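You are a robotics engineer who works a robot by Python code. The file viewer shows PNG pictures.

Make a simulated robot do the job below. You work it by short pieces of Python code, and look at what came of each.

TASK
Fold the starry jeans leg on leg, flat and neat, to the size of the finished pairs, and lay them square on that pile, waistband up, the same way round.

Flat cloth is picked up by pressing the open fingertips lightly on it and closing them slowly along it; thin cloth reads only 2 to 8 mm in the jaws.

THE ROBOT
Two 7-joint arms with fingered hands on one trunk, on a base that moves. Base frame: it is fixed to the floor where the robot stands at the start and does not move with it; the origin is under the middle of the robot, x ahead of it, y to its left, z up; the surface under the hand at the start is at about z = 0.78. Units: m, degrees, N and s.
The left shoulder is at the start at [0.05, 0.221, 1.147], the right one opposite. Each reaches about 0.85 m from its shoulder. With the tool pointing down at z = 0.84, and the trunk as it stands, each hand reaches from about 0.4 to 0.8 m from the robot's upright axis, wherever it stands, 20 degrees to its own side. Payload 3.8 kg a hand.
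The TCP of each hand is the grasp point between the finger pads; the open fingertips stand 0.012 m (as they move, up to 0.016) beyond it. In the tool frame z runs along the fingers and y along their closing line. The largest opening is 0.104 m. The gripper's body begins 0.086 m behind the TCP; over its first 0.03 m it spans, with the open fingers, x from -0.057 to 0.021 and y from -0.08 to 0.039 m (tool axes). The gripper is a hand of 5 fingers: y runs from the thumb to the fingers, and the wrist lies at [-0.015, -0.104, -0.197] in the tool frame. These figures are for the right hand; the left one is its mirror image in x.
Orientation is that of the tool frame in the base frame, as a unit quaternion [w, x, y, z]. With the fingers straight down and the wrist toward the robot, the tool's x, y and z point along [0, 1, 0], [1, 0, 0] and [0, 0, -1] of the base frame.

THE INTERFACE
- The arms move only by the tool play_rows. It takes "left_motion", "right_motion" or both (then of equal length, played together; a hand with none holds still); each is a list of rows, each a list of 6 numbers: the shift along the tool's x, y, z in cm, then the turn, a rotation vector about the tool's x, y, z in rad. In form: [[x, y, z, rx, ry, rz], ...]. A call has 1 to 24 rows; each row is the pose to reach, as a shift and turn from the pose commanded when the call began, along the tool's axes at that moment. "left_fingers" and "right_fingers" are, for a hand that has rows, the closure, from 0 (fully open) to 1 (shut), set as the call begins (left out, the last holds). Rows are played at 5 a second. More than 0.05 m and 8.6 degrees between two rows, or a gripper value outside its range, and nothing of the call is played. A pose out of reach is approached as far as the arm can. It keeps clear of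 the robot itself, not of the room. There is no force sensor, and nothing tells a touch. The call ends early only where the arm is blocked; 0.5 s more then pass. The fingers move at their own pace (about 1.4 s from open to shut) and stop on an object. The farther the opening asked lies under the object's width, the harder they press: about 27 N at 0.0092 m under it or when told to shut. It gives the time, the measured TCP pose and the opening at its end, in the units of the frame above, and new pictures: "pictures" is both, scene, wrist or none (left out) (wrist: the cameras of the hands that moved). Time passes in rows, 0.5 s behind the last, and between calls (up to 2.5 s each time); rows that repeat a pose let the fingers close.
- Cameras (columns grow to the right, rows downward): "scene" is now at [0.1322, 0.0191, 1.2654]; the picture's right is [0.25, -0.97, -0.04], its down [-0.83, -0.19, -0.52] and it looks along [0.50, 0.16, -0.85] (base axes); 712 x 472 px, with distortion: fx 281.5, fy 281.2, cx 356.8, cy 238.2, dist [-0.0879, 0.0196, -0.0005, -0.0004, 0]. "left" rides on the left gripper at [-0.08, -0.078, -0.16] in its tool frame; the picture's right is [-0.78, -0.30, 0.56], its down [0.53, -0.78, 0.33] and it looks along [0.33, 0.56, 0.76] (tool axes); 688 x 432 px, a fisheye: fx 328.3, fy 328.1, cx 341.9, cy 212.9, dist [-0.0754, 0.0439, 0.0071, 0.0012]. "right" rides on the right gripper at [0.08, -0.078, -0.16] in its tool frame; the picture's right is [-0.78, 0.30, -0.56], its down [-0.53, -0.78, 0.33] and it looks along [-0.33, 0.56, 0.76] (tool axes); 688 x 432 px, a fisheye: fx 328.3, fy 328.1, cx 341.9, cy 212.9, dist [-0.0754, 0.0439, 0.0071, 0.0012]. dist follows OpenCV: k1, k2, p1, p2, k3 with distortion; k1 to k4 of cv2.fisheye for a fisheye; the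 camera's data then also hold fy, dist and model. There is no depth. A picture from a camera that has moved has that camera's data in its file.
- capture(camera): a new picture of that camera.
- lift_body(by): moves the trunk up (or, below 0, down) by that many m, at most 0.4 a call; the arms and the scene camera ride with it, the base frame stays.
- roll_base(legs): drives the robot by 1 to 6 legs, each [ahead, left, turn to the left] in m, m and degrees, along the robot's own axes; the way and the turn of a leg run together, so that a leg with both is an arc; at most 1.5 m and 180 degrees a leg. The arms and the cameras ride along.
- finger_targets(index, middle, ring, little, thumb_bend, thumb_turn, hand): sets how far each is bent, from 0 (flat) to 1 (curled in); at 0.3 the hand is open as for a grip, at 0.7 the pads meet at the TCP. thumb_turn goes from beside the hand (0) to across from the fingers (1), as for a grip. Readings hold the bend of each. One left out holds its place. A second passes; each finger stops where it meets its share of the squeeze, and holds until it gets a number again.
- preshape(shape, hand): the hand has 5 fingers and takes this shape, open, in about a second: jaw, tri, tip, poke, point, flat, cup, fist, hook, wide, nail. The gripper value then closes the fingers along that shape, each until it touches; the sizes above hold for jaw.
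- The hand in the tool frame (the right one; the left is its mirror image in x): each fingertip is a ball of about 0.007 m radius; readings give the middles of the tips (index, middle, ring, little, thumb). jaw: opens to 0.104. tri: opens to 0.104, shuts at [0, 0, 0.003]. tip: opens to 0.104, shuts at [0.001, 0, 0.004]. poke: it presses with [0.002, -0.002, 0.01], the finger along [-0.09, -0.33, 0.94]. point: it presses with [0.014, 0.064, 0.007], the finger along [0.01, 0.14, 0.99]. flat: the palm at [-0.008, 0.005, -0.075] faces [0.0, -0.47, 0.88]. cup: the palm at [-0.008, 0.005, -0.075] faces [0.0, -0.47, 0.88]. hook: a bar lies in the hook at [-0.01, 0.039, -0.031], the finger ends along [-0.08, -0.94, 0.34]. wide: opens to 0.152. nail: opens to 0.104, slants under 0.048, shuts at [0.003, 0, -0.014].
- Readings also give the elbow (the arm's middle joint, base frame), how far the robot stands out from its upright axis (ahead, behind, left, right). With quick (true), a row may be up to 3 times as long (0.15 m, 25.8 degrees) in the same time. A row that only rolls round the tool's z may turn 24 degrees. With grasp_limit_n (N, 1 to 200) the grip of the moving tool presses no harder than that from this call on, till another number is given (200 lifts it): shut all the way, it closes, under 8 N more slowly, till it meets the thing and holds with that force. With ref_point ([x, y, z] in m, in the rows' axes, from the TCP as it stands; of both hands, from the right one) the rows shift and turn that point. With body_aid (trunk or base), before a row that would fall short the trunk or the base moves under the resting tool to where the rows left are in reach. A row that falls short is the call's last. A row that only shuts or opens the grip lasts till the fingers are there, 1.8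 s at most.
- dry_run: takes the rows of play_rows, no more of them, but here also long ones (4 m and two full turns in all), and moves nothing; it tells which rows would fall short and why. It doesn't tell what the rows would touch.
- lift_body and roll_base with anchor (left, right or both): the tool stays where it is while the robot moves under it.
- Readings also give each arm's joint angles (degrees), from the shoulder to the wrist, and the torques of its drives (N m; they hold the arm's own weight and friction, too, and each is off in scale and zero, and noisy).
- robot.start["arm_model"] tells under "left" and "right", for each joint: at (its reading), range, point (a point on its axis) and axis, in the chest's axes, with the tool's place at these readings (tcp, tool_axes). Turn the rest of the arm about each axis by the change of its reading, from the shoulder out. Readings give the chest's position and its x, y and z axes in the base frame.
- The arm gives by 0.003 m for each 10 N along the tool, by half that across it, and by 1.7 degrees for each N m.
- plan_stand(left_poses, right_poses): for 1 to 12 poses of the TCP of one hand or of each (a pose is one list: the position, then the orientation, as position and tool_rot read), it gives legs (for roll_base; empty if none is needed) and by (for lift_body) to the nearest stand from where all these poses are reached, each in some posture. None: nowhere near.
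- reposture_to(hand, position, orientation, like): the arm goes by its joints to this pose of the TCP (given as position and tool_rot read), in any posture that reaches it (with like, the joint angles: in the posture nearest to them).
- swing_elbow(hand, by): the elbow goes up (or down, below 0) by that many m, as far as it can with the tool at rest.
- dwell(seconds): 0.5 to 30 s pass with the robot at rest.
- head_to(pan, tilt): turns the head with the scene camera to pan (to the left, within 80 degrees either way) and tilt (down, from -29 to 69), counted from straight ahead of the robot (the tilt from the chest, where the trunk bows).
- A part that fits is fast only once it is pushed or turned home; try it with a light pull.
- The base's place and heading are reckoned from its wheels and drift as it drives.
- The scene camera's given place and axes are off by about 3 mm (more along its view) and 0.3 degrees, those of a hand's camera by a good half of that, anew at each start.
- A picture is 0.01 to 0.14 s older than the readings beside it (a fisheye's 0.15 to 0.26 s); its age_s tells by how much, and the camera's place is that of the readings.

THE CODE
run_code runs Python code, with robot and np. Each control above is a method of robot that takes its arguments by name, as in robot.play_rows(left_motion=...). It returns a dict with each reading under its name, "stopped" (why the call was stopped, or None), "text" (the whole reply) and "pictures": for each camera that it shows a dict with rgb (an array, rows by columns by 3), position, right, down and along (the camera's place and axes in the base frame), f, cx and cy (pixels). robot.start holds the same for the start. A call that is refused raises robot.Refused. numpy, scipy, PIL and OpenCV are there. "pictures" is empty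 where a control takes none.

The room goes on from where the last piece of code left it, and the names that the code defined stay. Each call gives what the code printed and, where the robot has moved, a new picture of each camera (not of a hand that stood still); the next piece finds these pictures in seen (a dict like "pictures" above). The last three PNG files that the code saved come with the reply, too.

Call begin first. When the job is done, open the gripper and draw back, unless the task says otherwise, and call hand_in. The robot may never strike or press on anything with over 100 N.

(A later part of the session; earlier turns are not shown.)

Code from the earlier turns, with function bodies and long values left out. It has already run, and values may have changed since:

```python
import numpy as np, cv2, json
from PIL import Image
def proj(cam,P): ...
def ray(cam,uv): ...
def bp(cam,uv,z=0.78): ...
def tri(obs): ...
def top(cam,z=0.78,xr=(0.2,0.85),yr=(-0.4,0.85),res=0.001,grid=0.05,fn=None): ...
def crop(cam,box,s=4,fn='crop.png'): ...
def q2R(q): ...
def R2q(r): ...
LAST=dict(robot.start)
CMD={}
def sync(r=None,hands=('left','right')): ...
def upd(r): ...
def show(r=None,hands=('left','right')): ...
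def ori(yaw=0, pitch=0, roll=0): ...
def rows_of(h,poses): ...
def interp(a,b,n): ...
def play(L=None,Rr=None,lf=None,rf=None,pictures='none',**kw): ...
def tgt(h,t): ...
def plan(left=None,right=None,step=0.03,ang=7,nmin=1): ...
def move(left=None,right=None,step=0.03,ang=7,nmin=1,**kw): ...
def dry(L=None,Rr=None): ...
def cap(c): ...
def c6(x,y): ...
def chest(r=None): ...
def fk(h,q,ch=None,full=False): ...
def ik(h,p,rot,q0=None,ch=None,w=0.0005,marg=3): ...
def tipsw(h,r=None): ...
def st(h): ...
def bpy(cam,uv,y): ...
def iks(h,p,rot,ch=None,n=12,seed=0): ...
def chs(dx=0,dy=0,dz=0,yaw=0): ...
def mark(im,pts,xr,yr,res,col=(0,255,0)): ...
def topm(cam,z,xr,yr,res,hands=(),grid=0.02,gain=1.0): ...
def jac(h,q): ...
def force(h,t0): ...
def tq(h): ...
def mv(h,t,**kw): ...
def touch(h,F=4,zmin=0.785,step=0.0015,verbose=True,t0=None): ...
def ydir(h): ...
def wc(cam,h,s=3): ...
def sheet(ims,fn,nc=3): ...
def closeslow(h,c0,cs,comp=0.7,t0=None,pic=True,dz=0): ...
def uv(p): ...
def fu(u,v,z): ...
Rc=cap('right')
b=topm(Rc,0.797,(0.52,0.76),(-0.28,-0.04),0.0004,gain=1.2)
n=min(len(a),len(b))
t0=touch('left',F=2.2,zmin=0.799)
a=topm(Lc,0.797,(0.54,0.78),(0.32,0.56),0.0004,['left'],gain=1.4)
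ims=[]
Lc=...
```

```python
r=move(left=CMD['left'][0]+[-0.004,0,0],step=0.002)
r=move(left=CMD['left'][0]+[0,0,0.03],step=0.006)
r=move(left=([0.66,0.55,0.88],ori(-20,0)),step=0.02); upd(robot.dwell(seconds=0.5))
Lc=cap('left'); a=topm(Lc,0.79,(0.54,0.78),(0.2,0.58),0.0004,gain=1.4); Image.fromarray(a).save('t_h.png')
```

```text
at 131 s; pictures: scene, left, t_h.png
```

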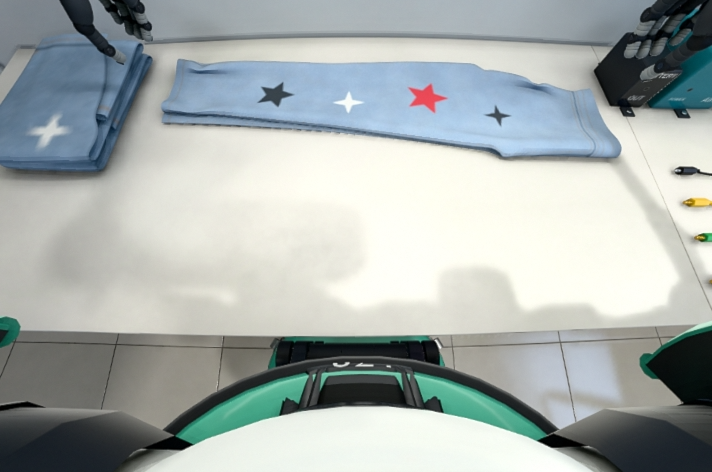

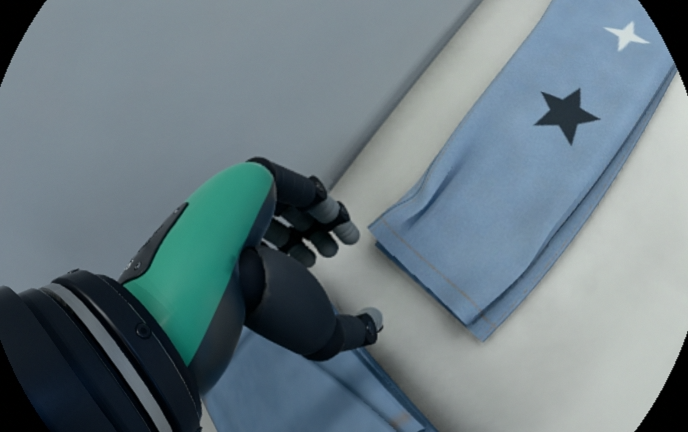

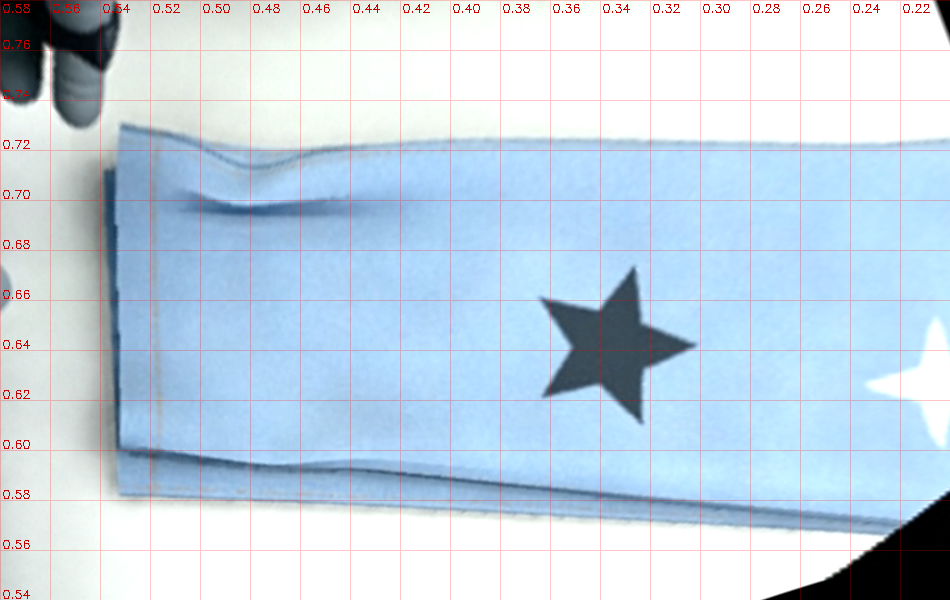

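```python
r=move(right=([0.655,-0.125,0.83],ori(-15,0)),rf=0.8,step=0.02)
r=move(right=[0.655,-0.125,0.806],step=0.01); 
t0=touch('right',F=2.5,zmin=0.797)
ims=[wc(cap('right'),'right',2)]
c=0.8
for c1 in (0.7,0.6,0.5,0.42):
    r=mv('right',CMD['right'][0]+ydir('right')*(c-c1)*0.052,f=c1,nmin=2); c=c1
    print(c1,np.round(tipsw('right'),3).tolist(),np.round(force('right',t0),1))
    ims.append(wc(cap('right'),'right',2))
r=move(right=CMD['right'][0]+[0,0,0.03],step=0.008)
r=move(right=([0.62,-0.2,0.89],ori(2,0)),step=0.02)
sheet(ims,'close.png')
Rc=cap('right');b=topm(Rc,0.795,(0.52,0.76),(-0.28,0.04),0.0004,gain=1.2);Image.fromarray(b).save('t_h.png')
```

```text
right cmd z 0.8045 z 0.8047 tipz [0.8006 0.8012 0.8057 0.8183 0.8014] F [-0.1 -0.2 -0.2]
right cmd z 0.8030 z 0.8031 tipz [0.799  0.7996 0.8041 0.8167 0.7998] F [-0.2 -0.  -0.2]
right cmd z 0.8015 z 0.8001 tipz [0.796  0.7966 0.8011 0.8137 0.7968] F [ 0.2  0.1 -0.6]
right cmd z 0.8000 z 0.8005 tipz [0.7964 0.797  0.8015 0.8141 0.7972] F [ 0.3  0.1 -0.6]
right cmd z 0.7985 z 0.7987 tipz [0.7946 0.7941 0.7997 0.8124 0.7954] F [ 0.   0.  -0.2]
right cmd z 0.7970 z 0.7966 tipz [0.7925 0.792  0.7976 0.8103 0.7933] F [ 1.1 -0.3  1. ]
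0.7 [[0.682, -0.129, 0.793], [0.679, -0.145, 0.794], [0.672, -0.161, 0.797], [0.669, -0.176, 0.809], [0.635, -0.123, 0.793]] [ 0.5  0.1 -0.3]
0.6 [[0.692, -0.13, 0.793], [0.686, -0.148, 0.793], [0.682, -0.164, 0.797], [0.68, -0.179, 0.809], [0.631, -0.122, 0.794]] [0.8 0.1 0.2]
0.5 [[0.703, -0.134, 0.795], [0.697, -0.15, 0.795], [0.693, -0.166, 0.798], [0.69, -0.181, 0.81], [0.634, -0.122, 0.794]] [ 1.2 -0.2 -0.9]
0.42 [[0.707, -0.134, 0.793], [0.703, -0.151, 0.793], [0.697, -0.166, 0.798], [0.694, -0.18, 0.81], [0.633, -0.121, 0.794]] [ 0.5 -0.4 -0.6]
at 145 s; pictures: scene, right, close.png, t_h.png
```

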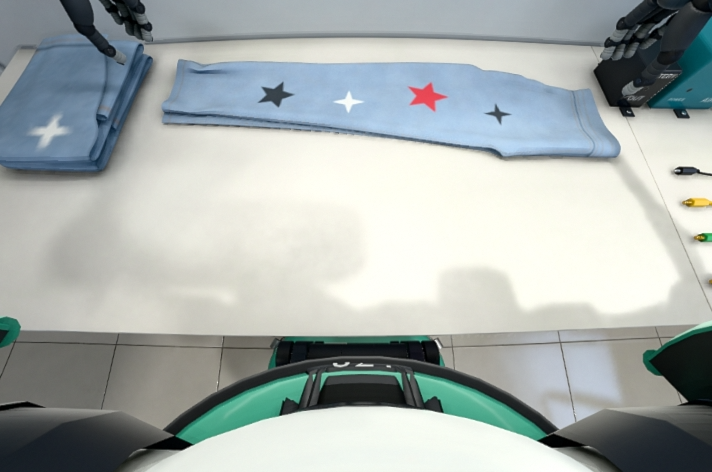

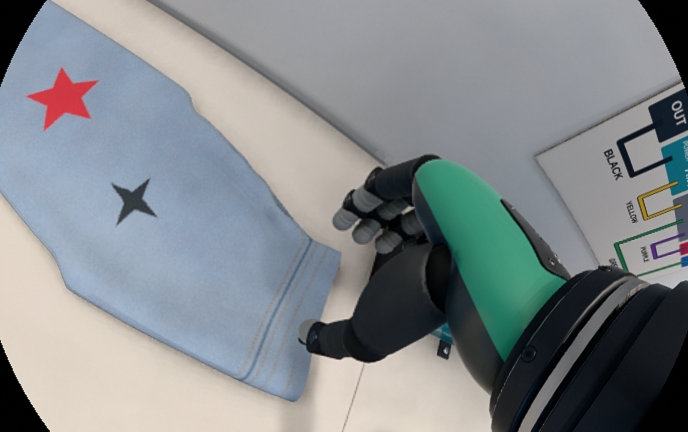

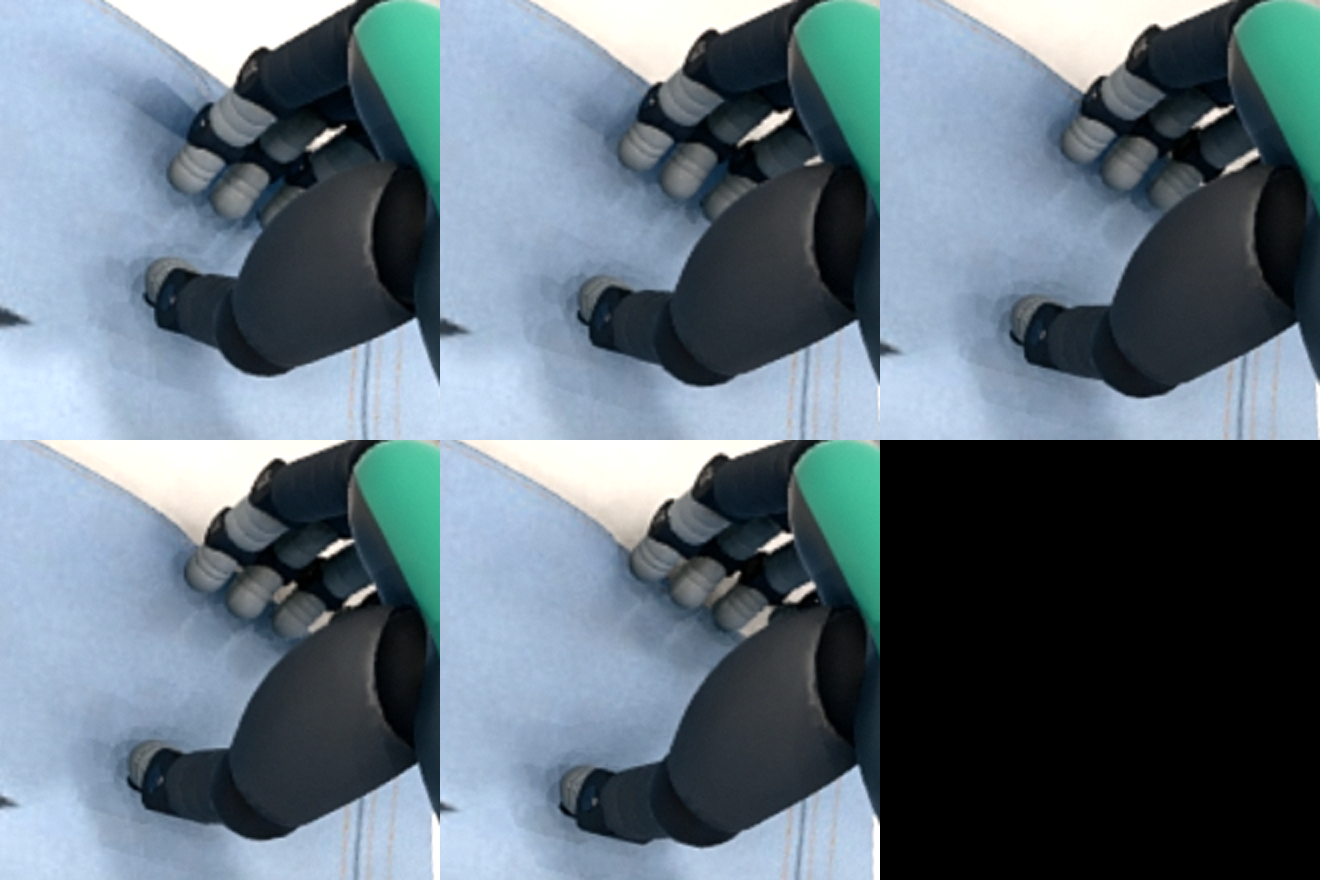

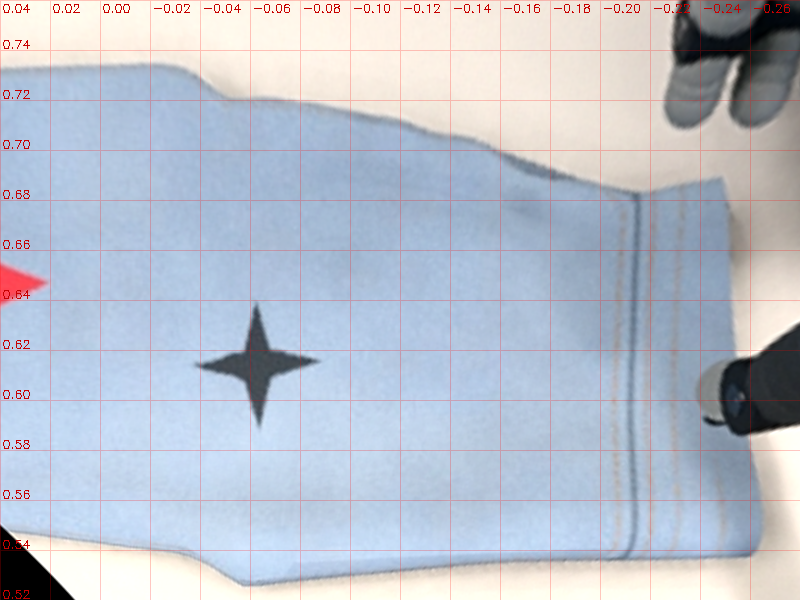

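```python
r=move(left=([0.672,0.468,0.83],ori(2,0)),lf=0.8,step=0.02)
r=move(left=[0.672,0.468,0.806],step=0.01); 
t0=touch('left',F=2.5,zmin=0.7975,verbose=False)
ims=[wc(cap('left'),'left',2)]
c=0.8
for c1 in (0.7,0.6,0.5,0.42):
    r=mv('left',CMD['left'][0]+ydir('left')*(c-c1)*0.052*0.45,f=c1,nmin=2); c=c1
    print(c1,np.round(tipsw('left'),3).tolist(),np.round(force('left',t0),1))
    ims.append(wc(cap('left'),'left',2))
r=move(left=CMD['left'][0]+[0,0,0.03],step=0.008)
r=move(left=([0.66,0.55,0.88],ori(-20,0)),step=0.02); upd(robot.dwell(seconds=0.5))
Lc=cap('left'); a=topm(Lc,0.79,(0.54,0.78),(0.2,0.58),0.0004,gain=1.4); Image.fromarray(a).save('t_h.png')
```

```text
0.7 [[0.695, 0.46, 0.795], [0.697, 0.477, 0.793], [0.694, 0.494, 0.796], [0.696, 0.508, 0.81], [0.648, 0.465, 0.795]] [-0.3  0.   1.1]
0.6 [[0.702, 0.46, 0.795], [0.701, 0.478, 0.794], [0.703, 0.494, 0.797], [0.704, 0.508, 0.811], [0.646, 0.465, 0.797]] [0.1 0.1 0.6]
0.5 [[0.711, 0.461, 0.794], [0.711, 0.478, 0.792], [0.71, 0.495, 0.796], [0.712, 0.509, 0.809], [0.644, 0.465, 0.795]] [-0.1  0.1  0.6]
0.42 [[0.717, 0.461, 0.793], [0.718, 0.478, 0.793], [0.716, 0.495, 0.796], [0.718, 0.509, 0.81], [0.642, 0.464, 0.795]] [-0.1 -0.1  1.3]
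at 157 s; pictures: scene, left, t_h.png
```

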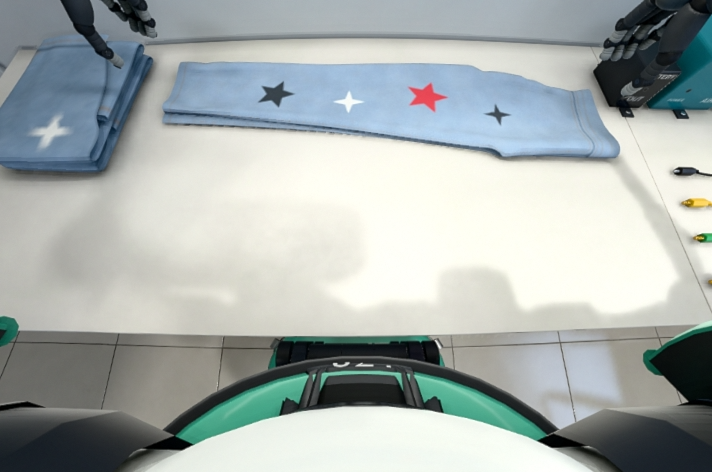

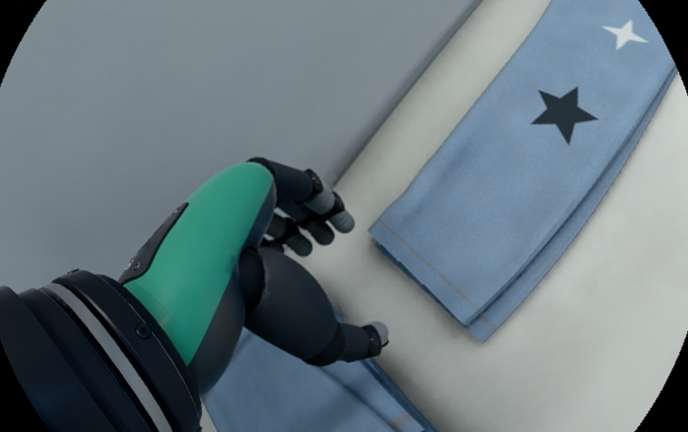

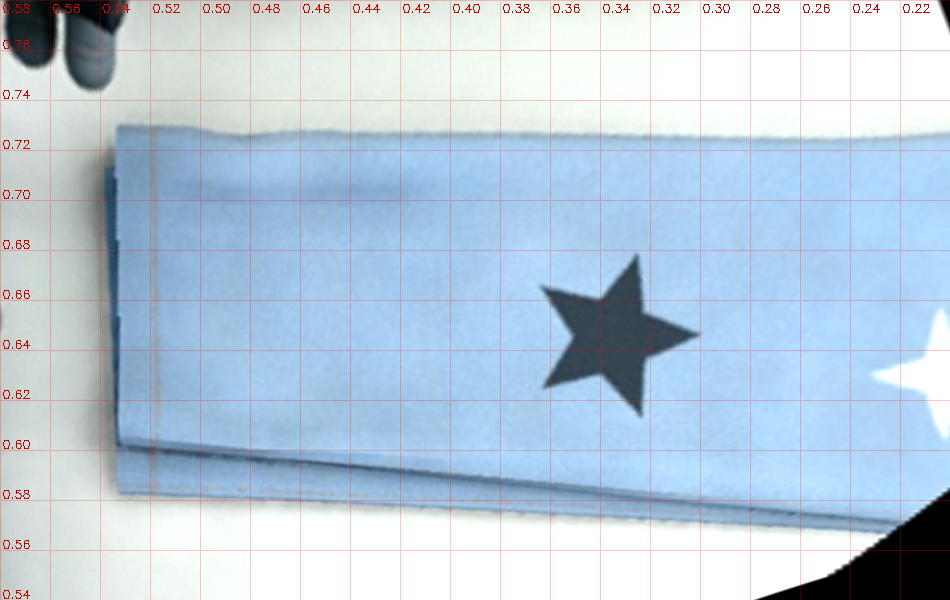

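```python
def tcp_for(h,tip,rot,loc):
    return np.array(tip)-rot.apply(loc)
ro=ori(2,-15); loc=np.array(LAST['left_fingertips'][1]);print(loc)
p=tcp_for('left',[0.745,0.49,0.7915],ro,loc)
pl=plan(left=(p+[0,0,0.04],ro),step=0.02); print(dry(*pl))
play(*pl); t0=tq('left')
move(left=p,step=0.008); print(np.round(tipsw('left'),3).tolist(),np.round(force('left',t0),1))
ims=[]
for k in range(3):
    r=move(left=CMD['left'][0]+[-0.0085,0,0],step=0.003); print(np.round(tipsw('left'),3).tolist(),np.round(force('left',t0),1))
    Lc=cap('left'); ims.append(topm(Lc,0.79,(0.56,0.78),(0.34,0.56),0.0005,['left'],gain=1.4))
sheet(ims,'t_h.png',3)
```

```text
[0.0106 0.037  0.0044]
every row is in reach
left fingertips at the last pose, as now bent (base frame): [[0.744, 0.471, 0.831], [0.744, 0.488, 0.831], [0.744, 0.505, 0.833], [0.75, 0.52, 0.845], [0.672, 0.475, 0.851]]
[[0.745, 0.472, 0.791], [0.744, 0.488, 0.791], [0.745, 0.506, 0.793], [0.75, 0.52, 0.806], [0.672, 0.475, 0.812]] [ 1.  -0.1 -0.8]
[[0.734, 0.472, 0.789], [0.734, 0.488, 0.789], [0.734, 0.506, 0.792], [0.74, 0.52, 0.805], [0.662, 0.475, 0.811]] [ 0.7 -0.3  0.1]
[[0.729, 0.471, 0.79], [0.728, 0.487, 0.79], [0.729, 0.505, 0.792], [0.734, 0.519, 0.805], [0.656, 0.474, 0.811]] [1.  0.  0.1]
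[[0.719, 0.472, 0.791], [0.718, 0.488, 0.791], [0.719, 0.506, 0.793], [0.724, 0.52, 0.806], [0.646, 0.475, 0.812]] [ 1.5 -0.3 -0.1]
at 164 s; pictures: scene, left, t_h.png
```

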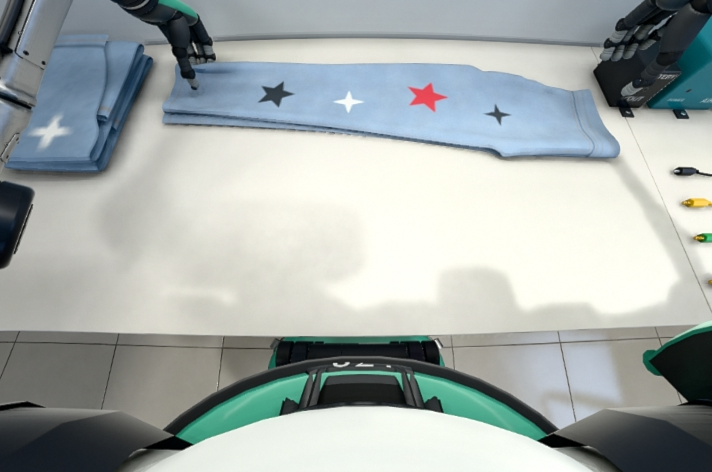

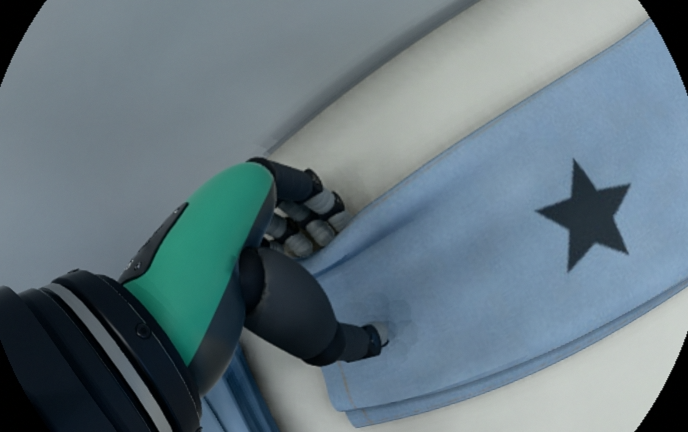

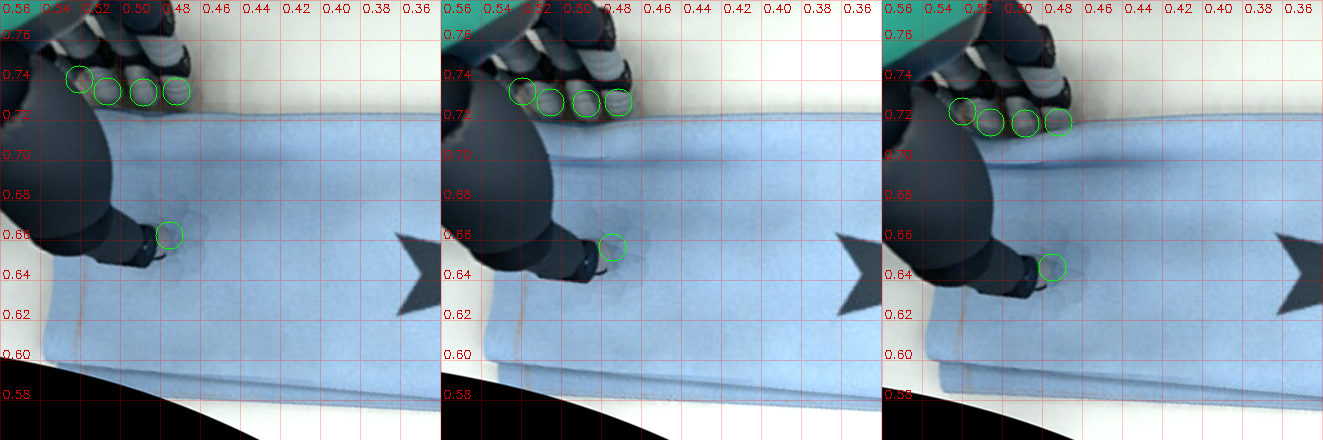

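```python
move(left=CMD['left'][0]+[0.02,0,0.0],step=0.006)
move(left=CMD['left'][0]+[0,0,0.04],step=0.01)
r=move(left=([0.662,0.49,0.83],ori(2,0)),lf=0.55,step=0.02)
r=move(left=[0.662,0.49,0.808],step=0.01); t0=tq('left')
r=move(left=[0.662,0.49,0.8005],step=0.003); print(np.round(tipsw('left'),3).tolist())
ims=[wc(cap('left'),'left',2)]
ims+=closeslow('left',0.55,[0.66,0.77,0.88,1.0],comp=0,t0=t0)
r=move(left=CMD['left'][0]+[0,0,0.03],step=0.006); show(hands=['left'])
ims+=[wc(cap('left'),'left',2)]
sheet(ims,'close.png')
```

```text
[[0.694, 0.482, 0.796], [0.693, 0.499, 0.795], [0.692, 0.515, 0.798], [0.694, 0.53, 0.811], [0.632, 0.486, 0.796]]
left 0.66 w 0.0274 pos [0.6624, 0.4867, 0.7993] tipz [0.7977 0.7965 0.7991 0.8112 0.802 ] F [ 1.  -0.2 -0.8]
left 0.77 w 0.0216 pos [0.6624, 0.4868, 0.7993] tipz [0.7987 0.7974 0.7987 0.8107 0.8038] F [ 1.  -0.1 -0.8]
left 0.88 w 0.0096 pos [0.6624, 0.4868, 0.7995] tipz [0.7955 0.7957 0.799  0.8114 0.797 ] F [ 1.4 -0.2 -0.6]
left 1.0 w 0.0 pos [0.6624, 0.4868, 0.7995] tipz [0.794  0.7948 0.7985 0.812  0.7959] F [ 1.6 -0.2 -0.8]
t 175.3 stopped None
  left [0.6603, 0.4881, 0.8295] [0.0, 0.695, 0.719, -0.005] w 0.0 err mm [-1.7 -1.9 -1. ] j [53.7, 54.6, -29.8, 103.9, 48.6, -77.1, 29.1] elbow [0.2669, 0.6223, 0.9305]
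at 175 s; pictures: scene, left, close.png
```

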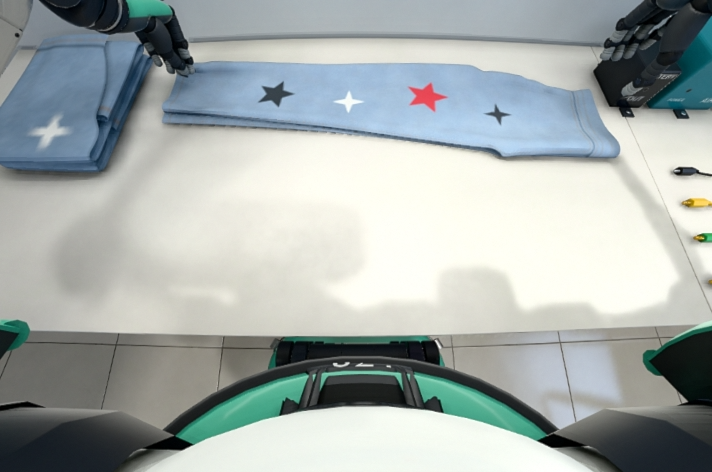

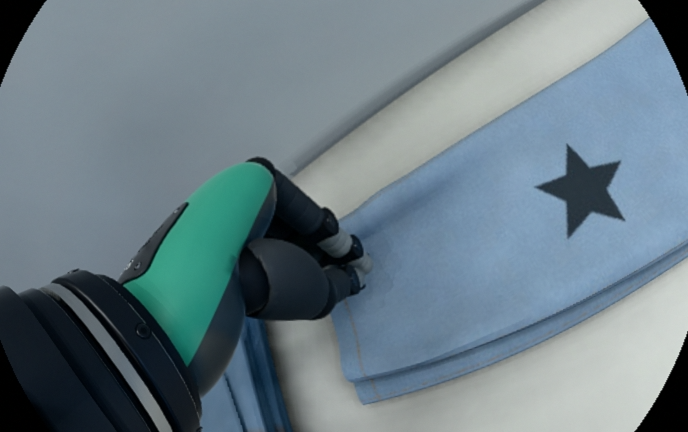

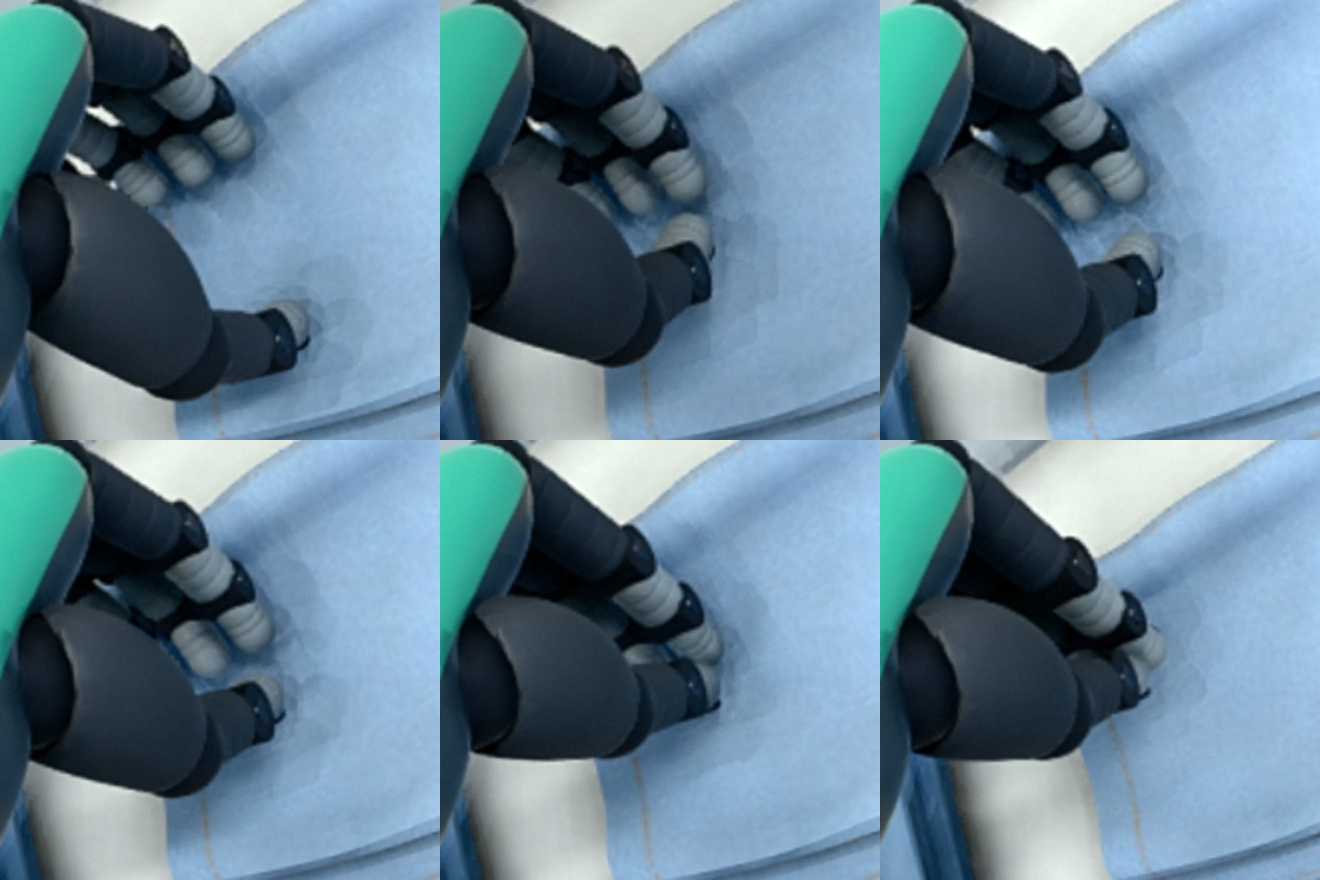

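```python
r=move(left=[0.672,0.48,0.815],lf=0.62,nmin=5)
r=move(left=[0.672,0.48,0.803],step=0.004); 
t0=touch('left',F=2.0,zmin=0.793,step=0.001)
ims=[]
Lc=cap('left'); ims.append(topm(Lc,0.788,(0.56,0.78),(0.32,0.54),0.0005,['left'],gain=1.4))
for k in range(2):
    r=move(left=CMD['left'][0]+[-0.008,0,0],step=0.002); print(r['left_position'],np.round(force('left',t0),1))
    Lc=cap('left'); ims.append(topm(Lc,0.788,(0.56,0.78),(0.32,0.54),0.0005,['left'],gain=1.4))
sheet(ims,'t_h.png',3)
```

```text
left cmd z 0.8020 z 0.8006 tipz [0.7969 0.7962 0.8006 0.812  0.7972] F [-0.6  0.2  1.3]
left cmd z 0.8010 z 0.8002 tipz [0.7965 0.7958 0.8002 0.8116 0.7968] F [-0.2  0.2  1.1]
left cmd z 0.8000 z 0.8 tipz [0.7963 0.7956 0.8    0.8114 0.7966] F [-0.8 -0.   1.9]
left cmd z 0.7990 z 0.7997 tipz [0.796  0.7953 0.7997 0.8111 0.7963] F [-0.7 -0.   1.7]
left cmd z 0.7980 z 0.7975 tipz [0.7938 0.7931 0.7975 0.8089 0.7941] F [-0.5  0.   1.8]
left cmd z 0.7970 z 0.7972 tipz [0.7935 0.7928 0.7972 0.8086 0.7938] F [ 0.6 -0.2  1.9]
left cmd z 0.7960 z 0.7968 tipz [0.7915 0.7925 0.7969 0.8083 0.7933] F [ 0.8 -0.8  3.6]
[0.6632, 0.4782, 0.7979] [ 3.9 -0.8  2.7]
[0.6555, 0.4783, 0.7971] [ 3.5 -1.5  3.1]
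at 186 s; pictures: scene, left, t_h.png
```

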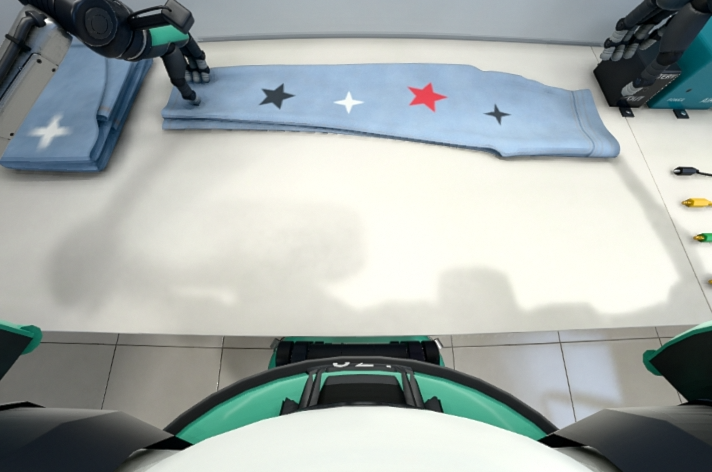

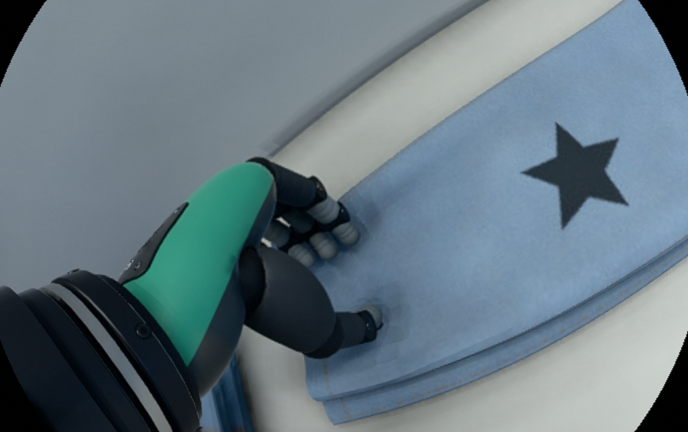

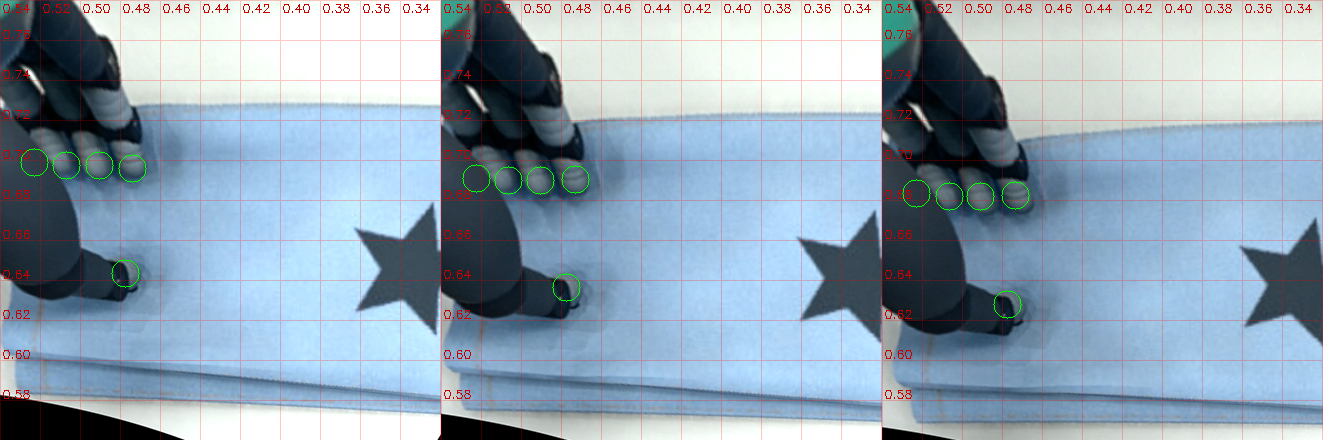

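```python
r=move(left=CMD['left'][0]+[0.010,0,0],step=0.002)
r=move(left=CMD['left'][0]+[0,0,0.03],step=0.006)
r=move(left=([0.62,0.50,0.90],ori(2,0)),right=([0.55,-0.2,0.95],ori(2,0)),step=0.02); show()
print(LAST['chest position'],LAST['robot x, y, heading'])
def chain(h,poses,ch=None,q0=None):
    q=q0; out=[]
    for p,o in poses:
        q,e,a=ik(h,np.array(p),o,q,ch); el=fk(h,q,ch,True)[2][3]
        out.append('   %s e=%.3f a=%.1f elbow %s'%(np.round(q).astype(int).tolist(),e,a,np.round(el,2).tolist()))
    return '\n'.join(out)
for dy in (0,0.08,0.15,0.22):
    print(dy); print(chain('left',[([0.63,0.5,0.88],ori(-45,0)),([0.655,0.515,0.795],ori(-88,6)),([0.655,0.3,0.99],ori(-88,0)),([0.655,0.09,0.82],ori(-88,-30))],chs(0,dy,0)))
```

```text
t 192.2 stopped None
  left [0.6185, 0.499, 0.9005] [0.0, 0.694, 0.72, -0.004] w 0.0393 err mm [-1.5 -1.   0.5] j [55.1, 62.4, -23.4, 112.9, 57.6, -84.7, 31.1] elbow [0.2464, 0.6449, 0.9615]
  right [0.5474, -0.2018, 0.9515] [0.004, 0.695, 0.719, -0.004] w 0.06 err mm [-2.6 -1.8  1.5] j [17.0, 67.4, 27.3, 124.3, 69.0, -93.1, 21.7] elbow [0.2001, -0.3252, 0.9546]
[0.1127, 0.1668, 1.0645] [0.067, 0.1656, 2.1]
0
   [57, 57, -21, 94, 83, -83, -28] e=0.000 a=0.0 elbow [0.27, 0.63, 0.95]
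   [71, 40, -30, 51, 90, -101, -88] e=0.000 a=0.0 elbow [0.34, 0.57, 0.95]
   [89, 23, -35, 71, 87, -105, -47] e=0.000 a=0.0 elbow [0.41, 0.5, 1.0]
   [94, -16, -64, 34, 65, -92, -44] e=0.000 a=0.0 elbow [0.42, 0.29, 1.02]
0.08
   [59, 50, -25, 101, 76, -83, -16] e=0.000 a=0.0 elbow [0.29, 0.69, 0.93]
   [65, 36, -28, 65, 88, -97, -76] e=0.000 a=0.0 elbow [0.34, 0.64, 0.92]
   [90, 14, -36, 69, 82, -102, -42] e=0.000 a=0.0 elbow [0.42, 0.53, 1.0]
   [103, -20, -90, 33, 93, -77, -37] e=0.020 a=6.3 elbow [0.41, 0.35, 1.05]
0.15
   [63, 44, -32, 105, 70, -83, -7] e=0.000 a=0.0 elbow [0.32, 0.74, 0.93]
   [65, 33, -33, 72, 89, -91, -68] e=0.000 a=0.0 elbow [0.35, 0.69, 0.91]
   [93, 7, -42, 64, 81, -97, -39] e=0.000 a=0.0 elbow [0.43, 0.56, 1.02]
   [103, -20, -90, 40, 91, -69, -31] e=0.044 a=13.8 elbow [0.41, 0.42, 1.05]
0.22
   [68, 37, -40, 105, 64, -83, 1] e=0.000 a=0.0 elbow [0.35, 0.78, 0.93]
   [65, 27, -35, 75, 84, -88, -62] e=0.000 a=0.0 elbow [0.36, 0.74, 0.9]
   [97, -3, -44, 55, 78, -93, -38] e=0.000 a=0.0 elbow [0.43, 0.58, 1.04]
   [102, -20, -90, 45, 89, -61, -25] e=0.072 a=21.6 elbow [0.41, 0.49, 1.04]
at 192 s; pictures: scene, right, left
```

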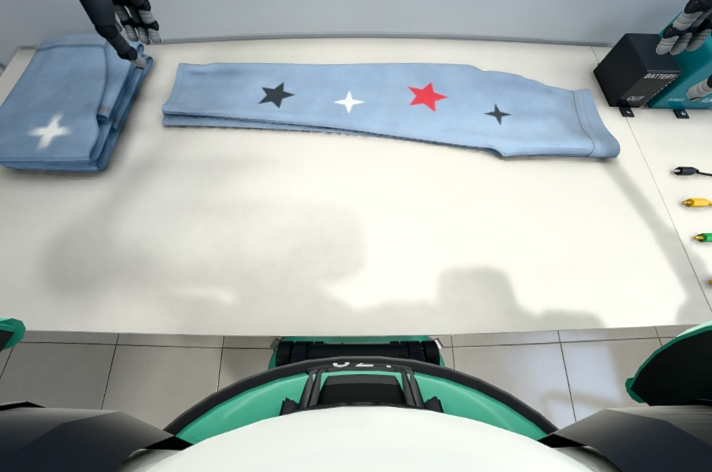

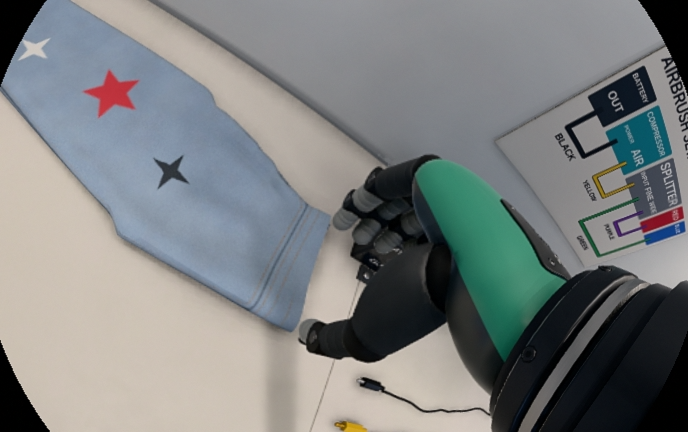

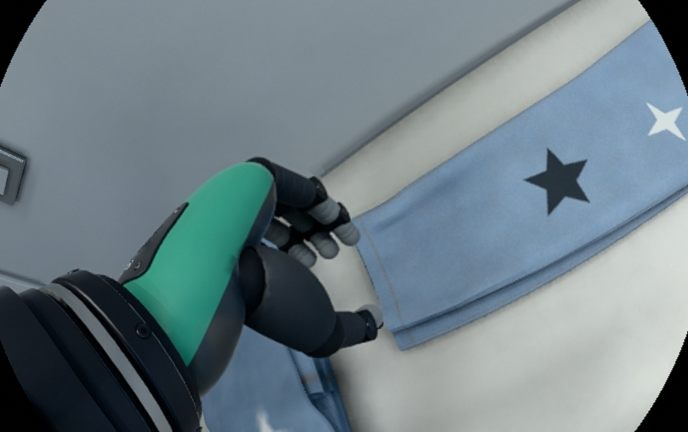

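```python
pl=plan(left=([0.65,0.515,0.88],ori(-88,7))); print(dry(*pl))
play(*pl,lf=0.48)
r=move(left=[0.65,0.515,0.835],step=0.015); show(hands=['left']); upd(robot.dwell(seconds=0.5))
Lc=cap('left'); a=topm(Lc,0.788,(0.54,0.78),(0.38,0.62),0.0004,['left'],gain=1.4); 
c=cap('scene'); b=topm(c,0.788,(0.54,0.78),(0.38,0.62),0.0004,['left'])
sheet([a,b],'t_h.png',2)
```

```text
every row is in reach
left fingertips at the last pose, as now bent (base frame): [[0.644, 0.486, 0.878], [0.661, 0.486, 0.878], [0.677, 0.487, 0.882], [0.693, 0.488, 0.894], [0.648, 0.541, 0.872]]
t 196.3 stopped None
  left [0.649, 0.5131, 0.8344] [0.065, 0.998, 0.018, -0.001] w 0.0531 err mm [-1.  -1.9 -0.6] j [72.2, 41.4, -27.8, 55.5, 92.9, -104.2, -83.3] elbow [0.3391, 0.5804, 0.9544]
at 197 s; pictures: scene, left, t_h.png
```

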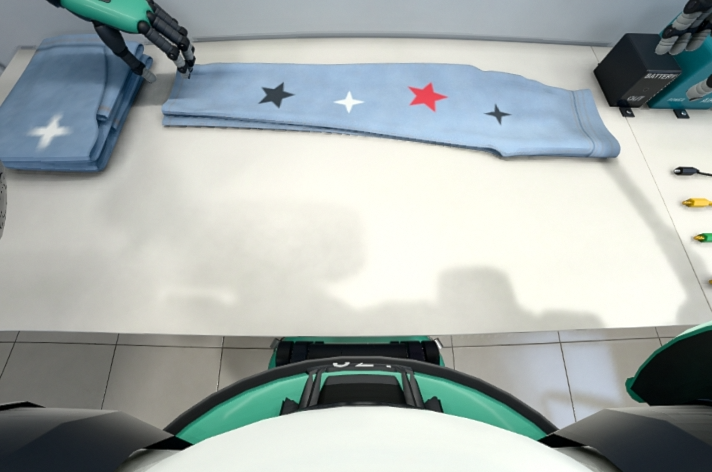

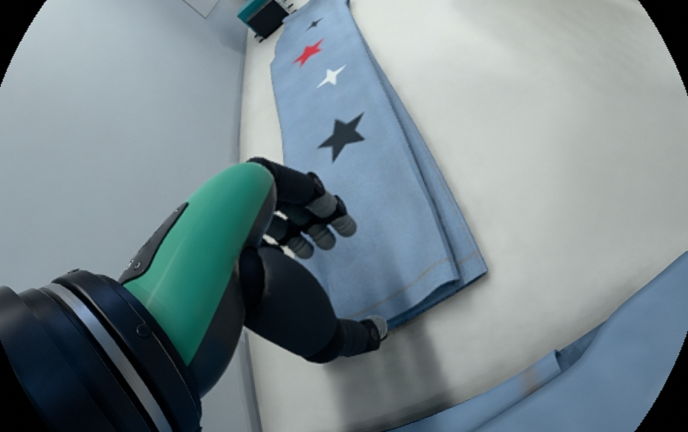

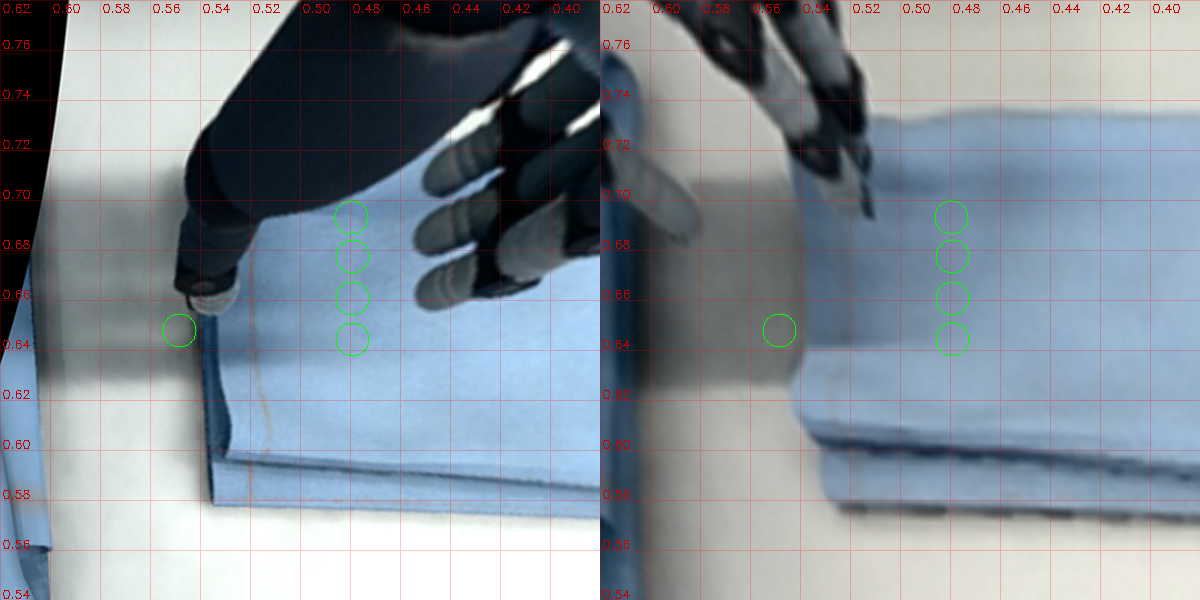

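```python
r=move(left=[0.648,0.516,0.802],step=0.01)
t0=touch('left',F=4.5,zmin=0.789)
ims=[wc(cap('left'),'left',2)]
ims+=closeslow('left',0.48,[0.56,0.64,0.72,0.80,0.88,0.94,1.0],comp=0.8,t0=t0,dz=-0.0004)
sheet(ims,'close.png')
```

```text
left cmd z 0.8005 z 0.7993 tipz [0.7998 0.7995 0.8034 0.8157 0.7922] F [-0.4 -0.  -0.7]
left cmd z 0.7990 z 0.7977 tipz [0.7982 0.7979 0.8018 0.8141 0.7906] F [-0.3  0.3  0.2]
left cmd z 0.7975 z 0.7966 tipz [0.7971 0.7968 0.8007 0.813  0.7895] F [-0.3  0.4  0.1]
left cmd z 0.7960 z 0.7964 tipz [0.7967 0.7965 0.8003 0.8127 0.7895] F [-0.9  0.7  2.3]
left cmd z 0.7945 z 0.7955 tipz [0.7957 0.7956 0.7994 0.8118 0.7886] F [-0.4  1.3  5.4]
left 0.56 w 0.0303 pos [0.6467, 0.5091, 0.7939] tipz [0.7942 0.793  0.7968 0.8084 0.7938] F [ 0.4 -1.1  0.9]
left 0.64 w 0.0356 pos [0.6471, 0.5055, 0.7956] tipz [0.7949 0.7944 0.7984 0.8113 0.7885] F [ 0.  -1.2  4.4]
left 0.72 w 0.0234 pos [0.6471, 0.5015, 0.794] tipz [0.7936 0.7945 0.7959 0.8081 0.7961] F [-0.2 -0.6  2.5]
left 0.8 w 0.0204 pos [0.6474, 0.5005, 0.794] tipz [0.7915 0.7923 0.796  0.808  0.7904] F [ 0.2 -0.1  4.9]
left 0.88 w 0.0155 pos [0.6469, 0.4968, 0.7941] tipz [0.7934 0.7928 0.795  0.8079 0.7936] F [-0.3  0.   4.5]
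left 0.94 w 0.0088 pos [0.6467, 0.4952, 0.7937] tipz [0.7924 0.7921 0.7947 0.8069 0.7924] F [1.  0.6 5.6]
left 1.0 w 0.0063 pos [0.6469, 0.4918, 0.7941] tipz [0.7912 0.7918 0.7946 0.8063 0.7927] F [0.3 1.1 5.9]
at 208 s; pictures: scene, left, close.png
```

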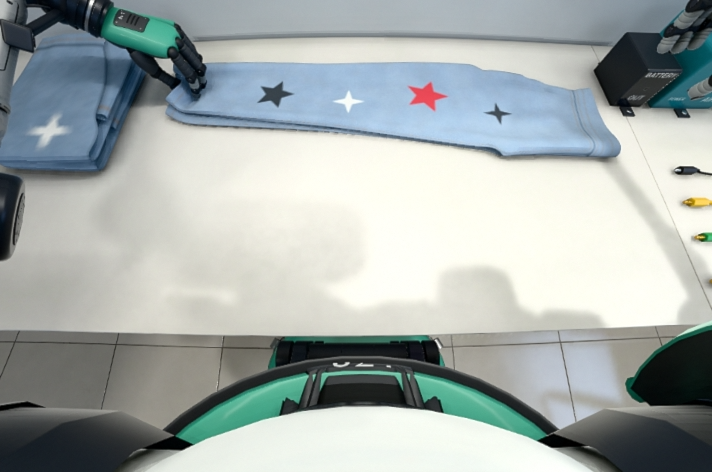

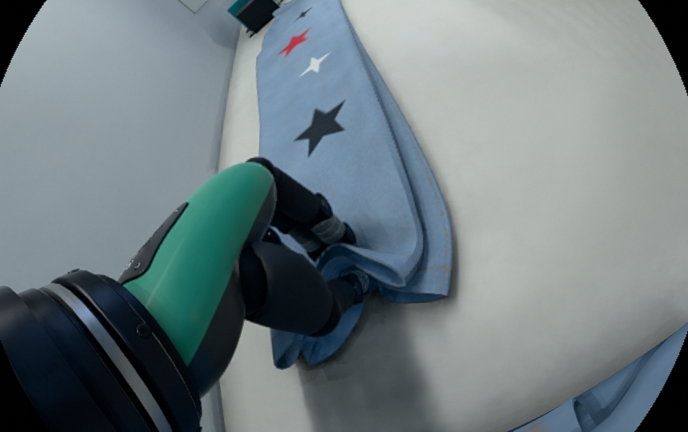

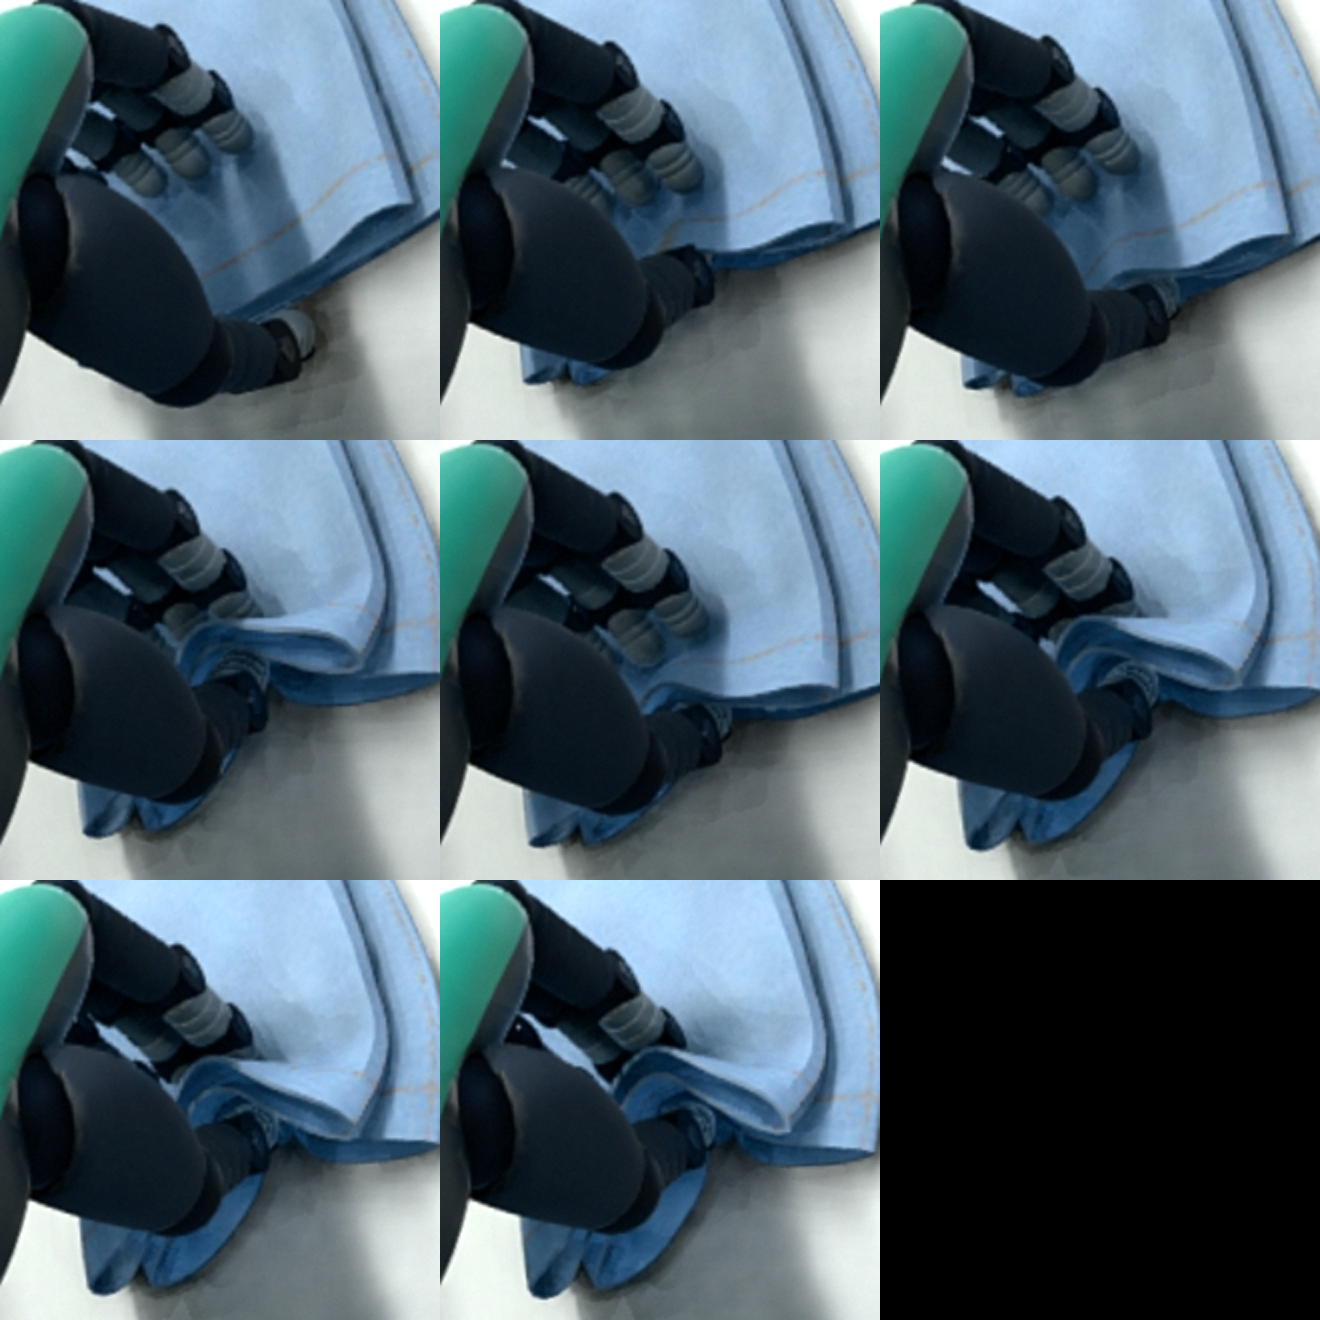

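```python
r=move(left=CMD['left'][0]+[0,-0.006,0.05],step=0.007); show(hands=['left'])
Lc=cap('left'); c=cap('scene')
sheet([wc(Lc,'left',3),cv2.resize(c['rgb'][10:175,120:285],(660,660),interpolation=cv2.INTER_CUBIC)],'close.png',2)
```

```text
t 209.7 stopped None
  left [0.6477, 0.4852, 0.8415] [0.064, 0.998, 0.017, -0.001] w 0.0046 err mm [-1.1 -3.2 -0.2] j [71.0, 41.6, -28.7, 61.5, 94.6, -102.2, -78.2] elbow [0.3421, 0.5818, 0.9502]
at 210 s; pictures: scene, left, close.png
```

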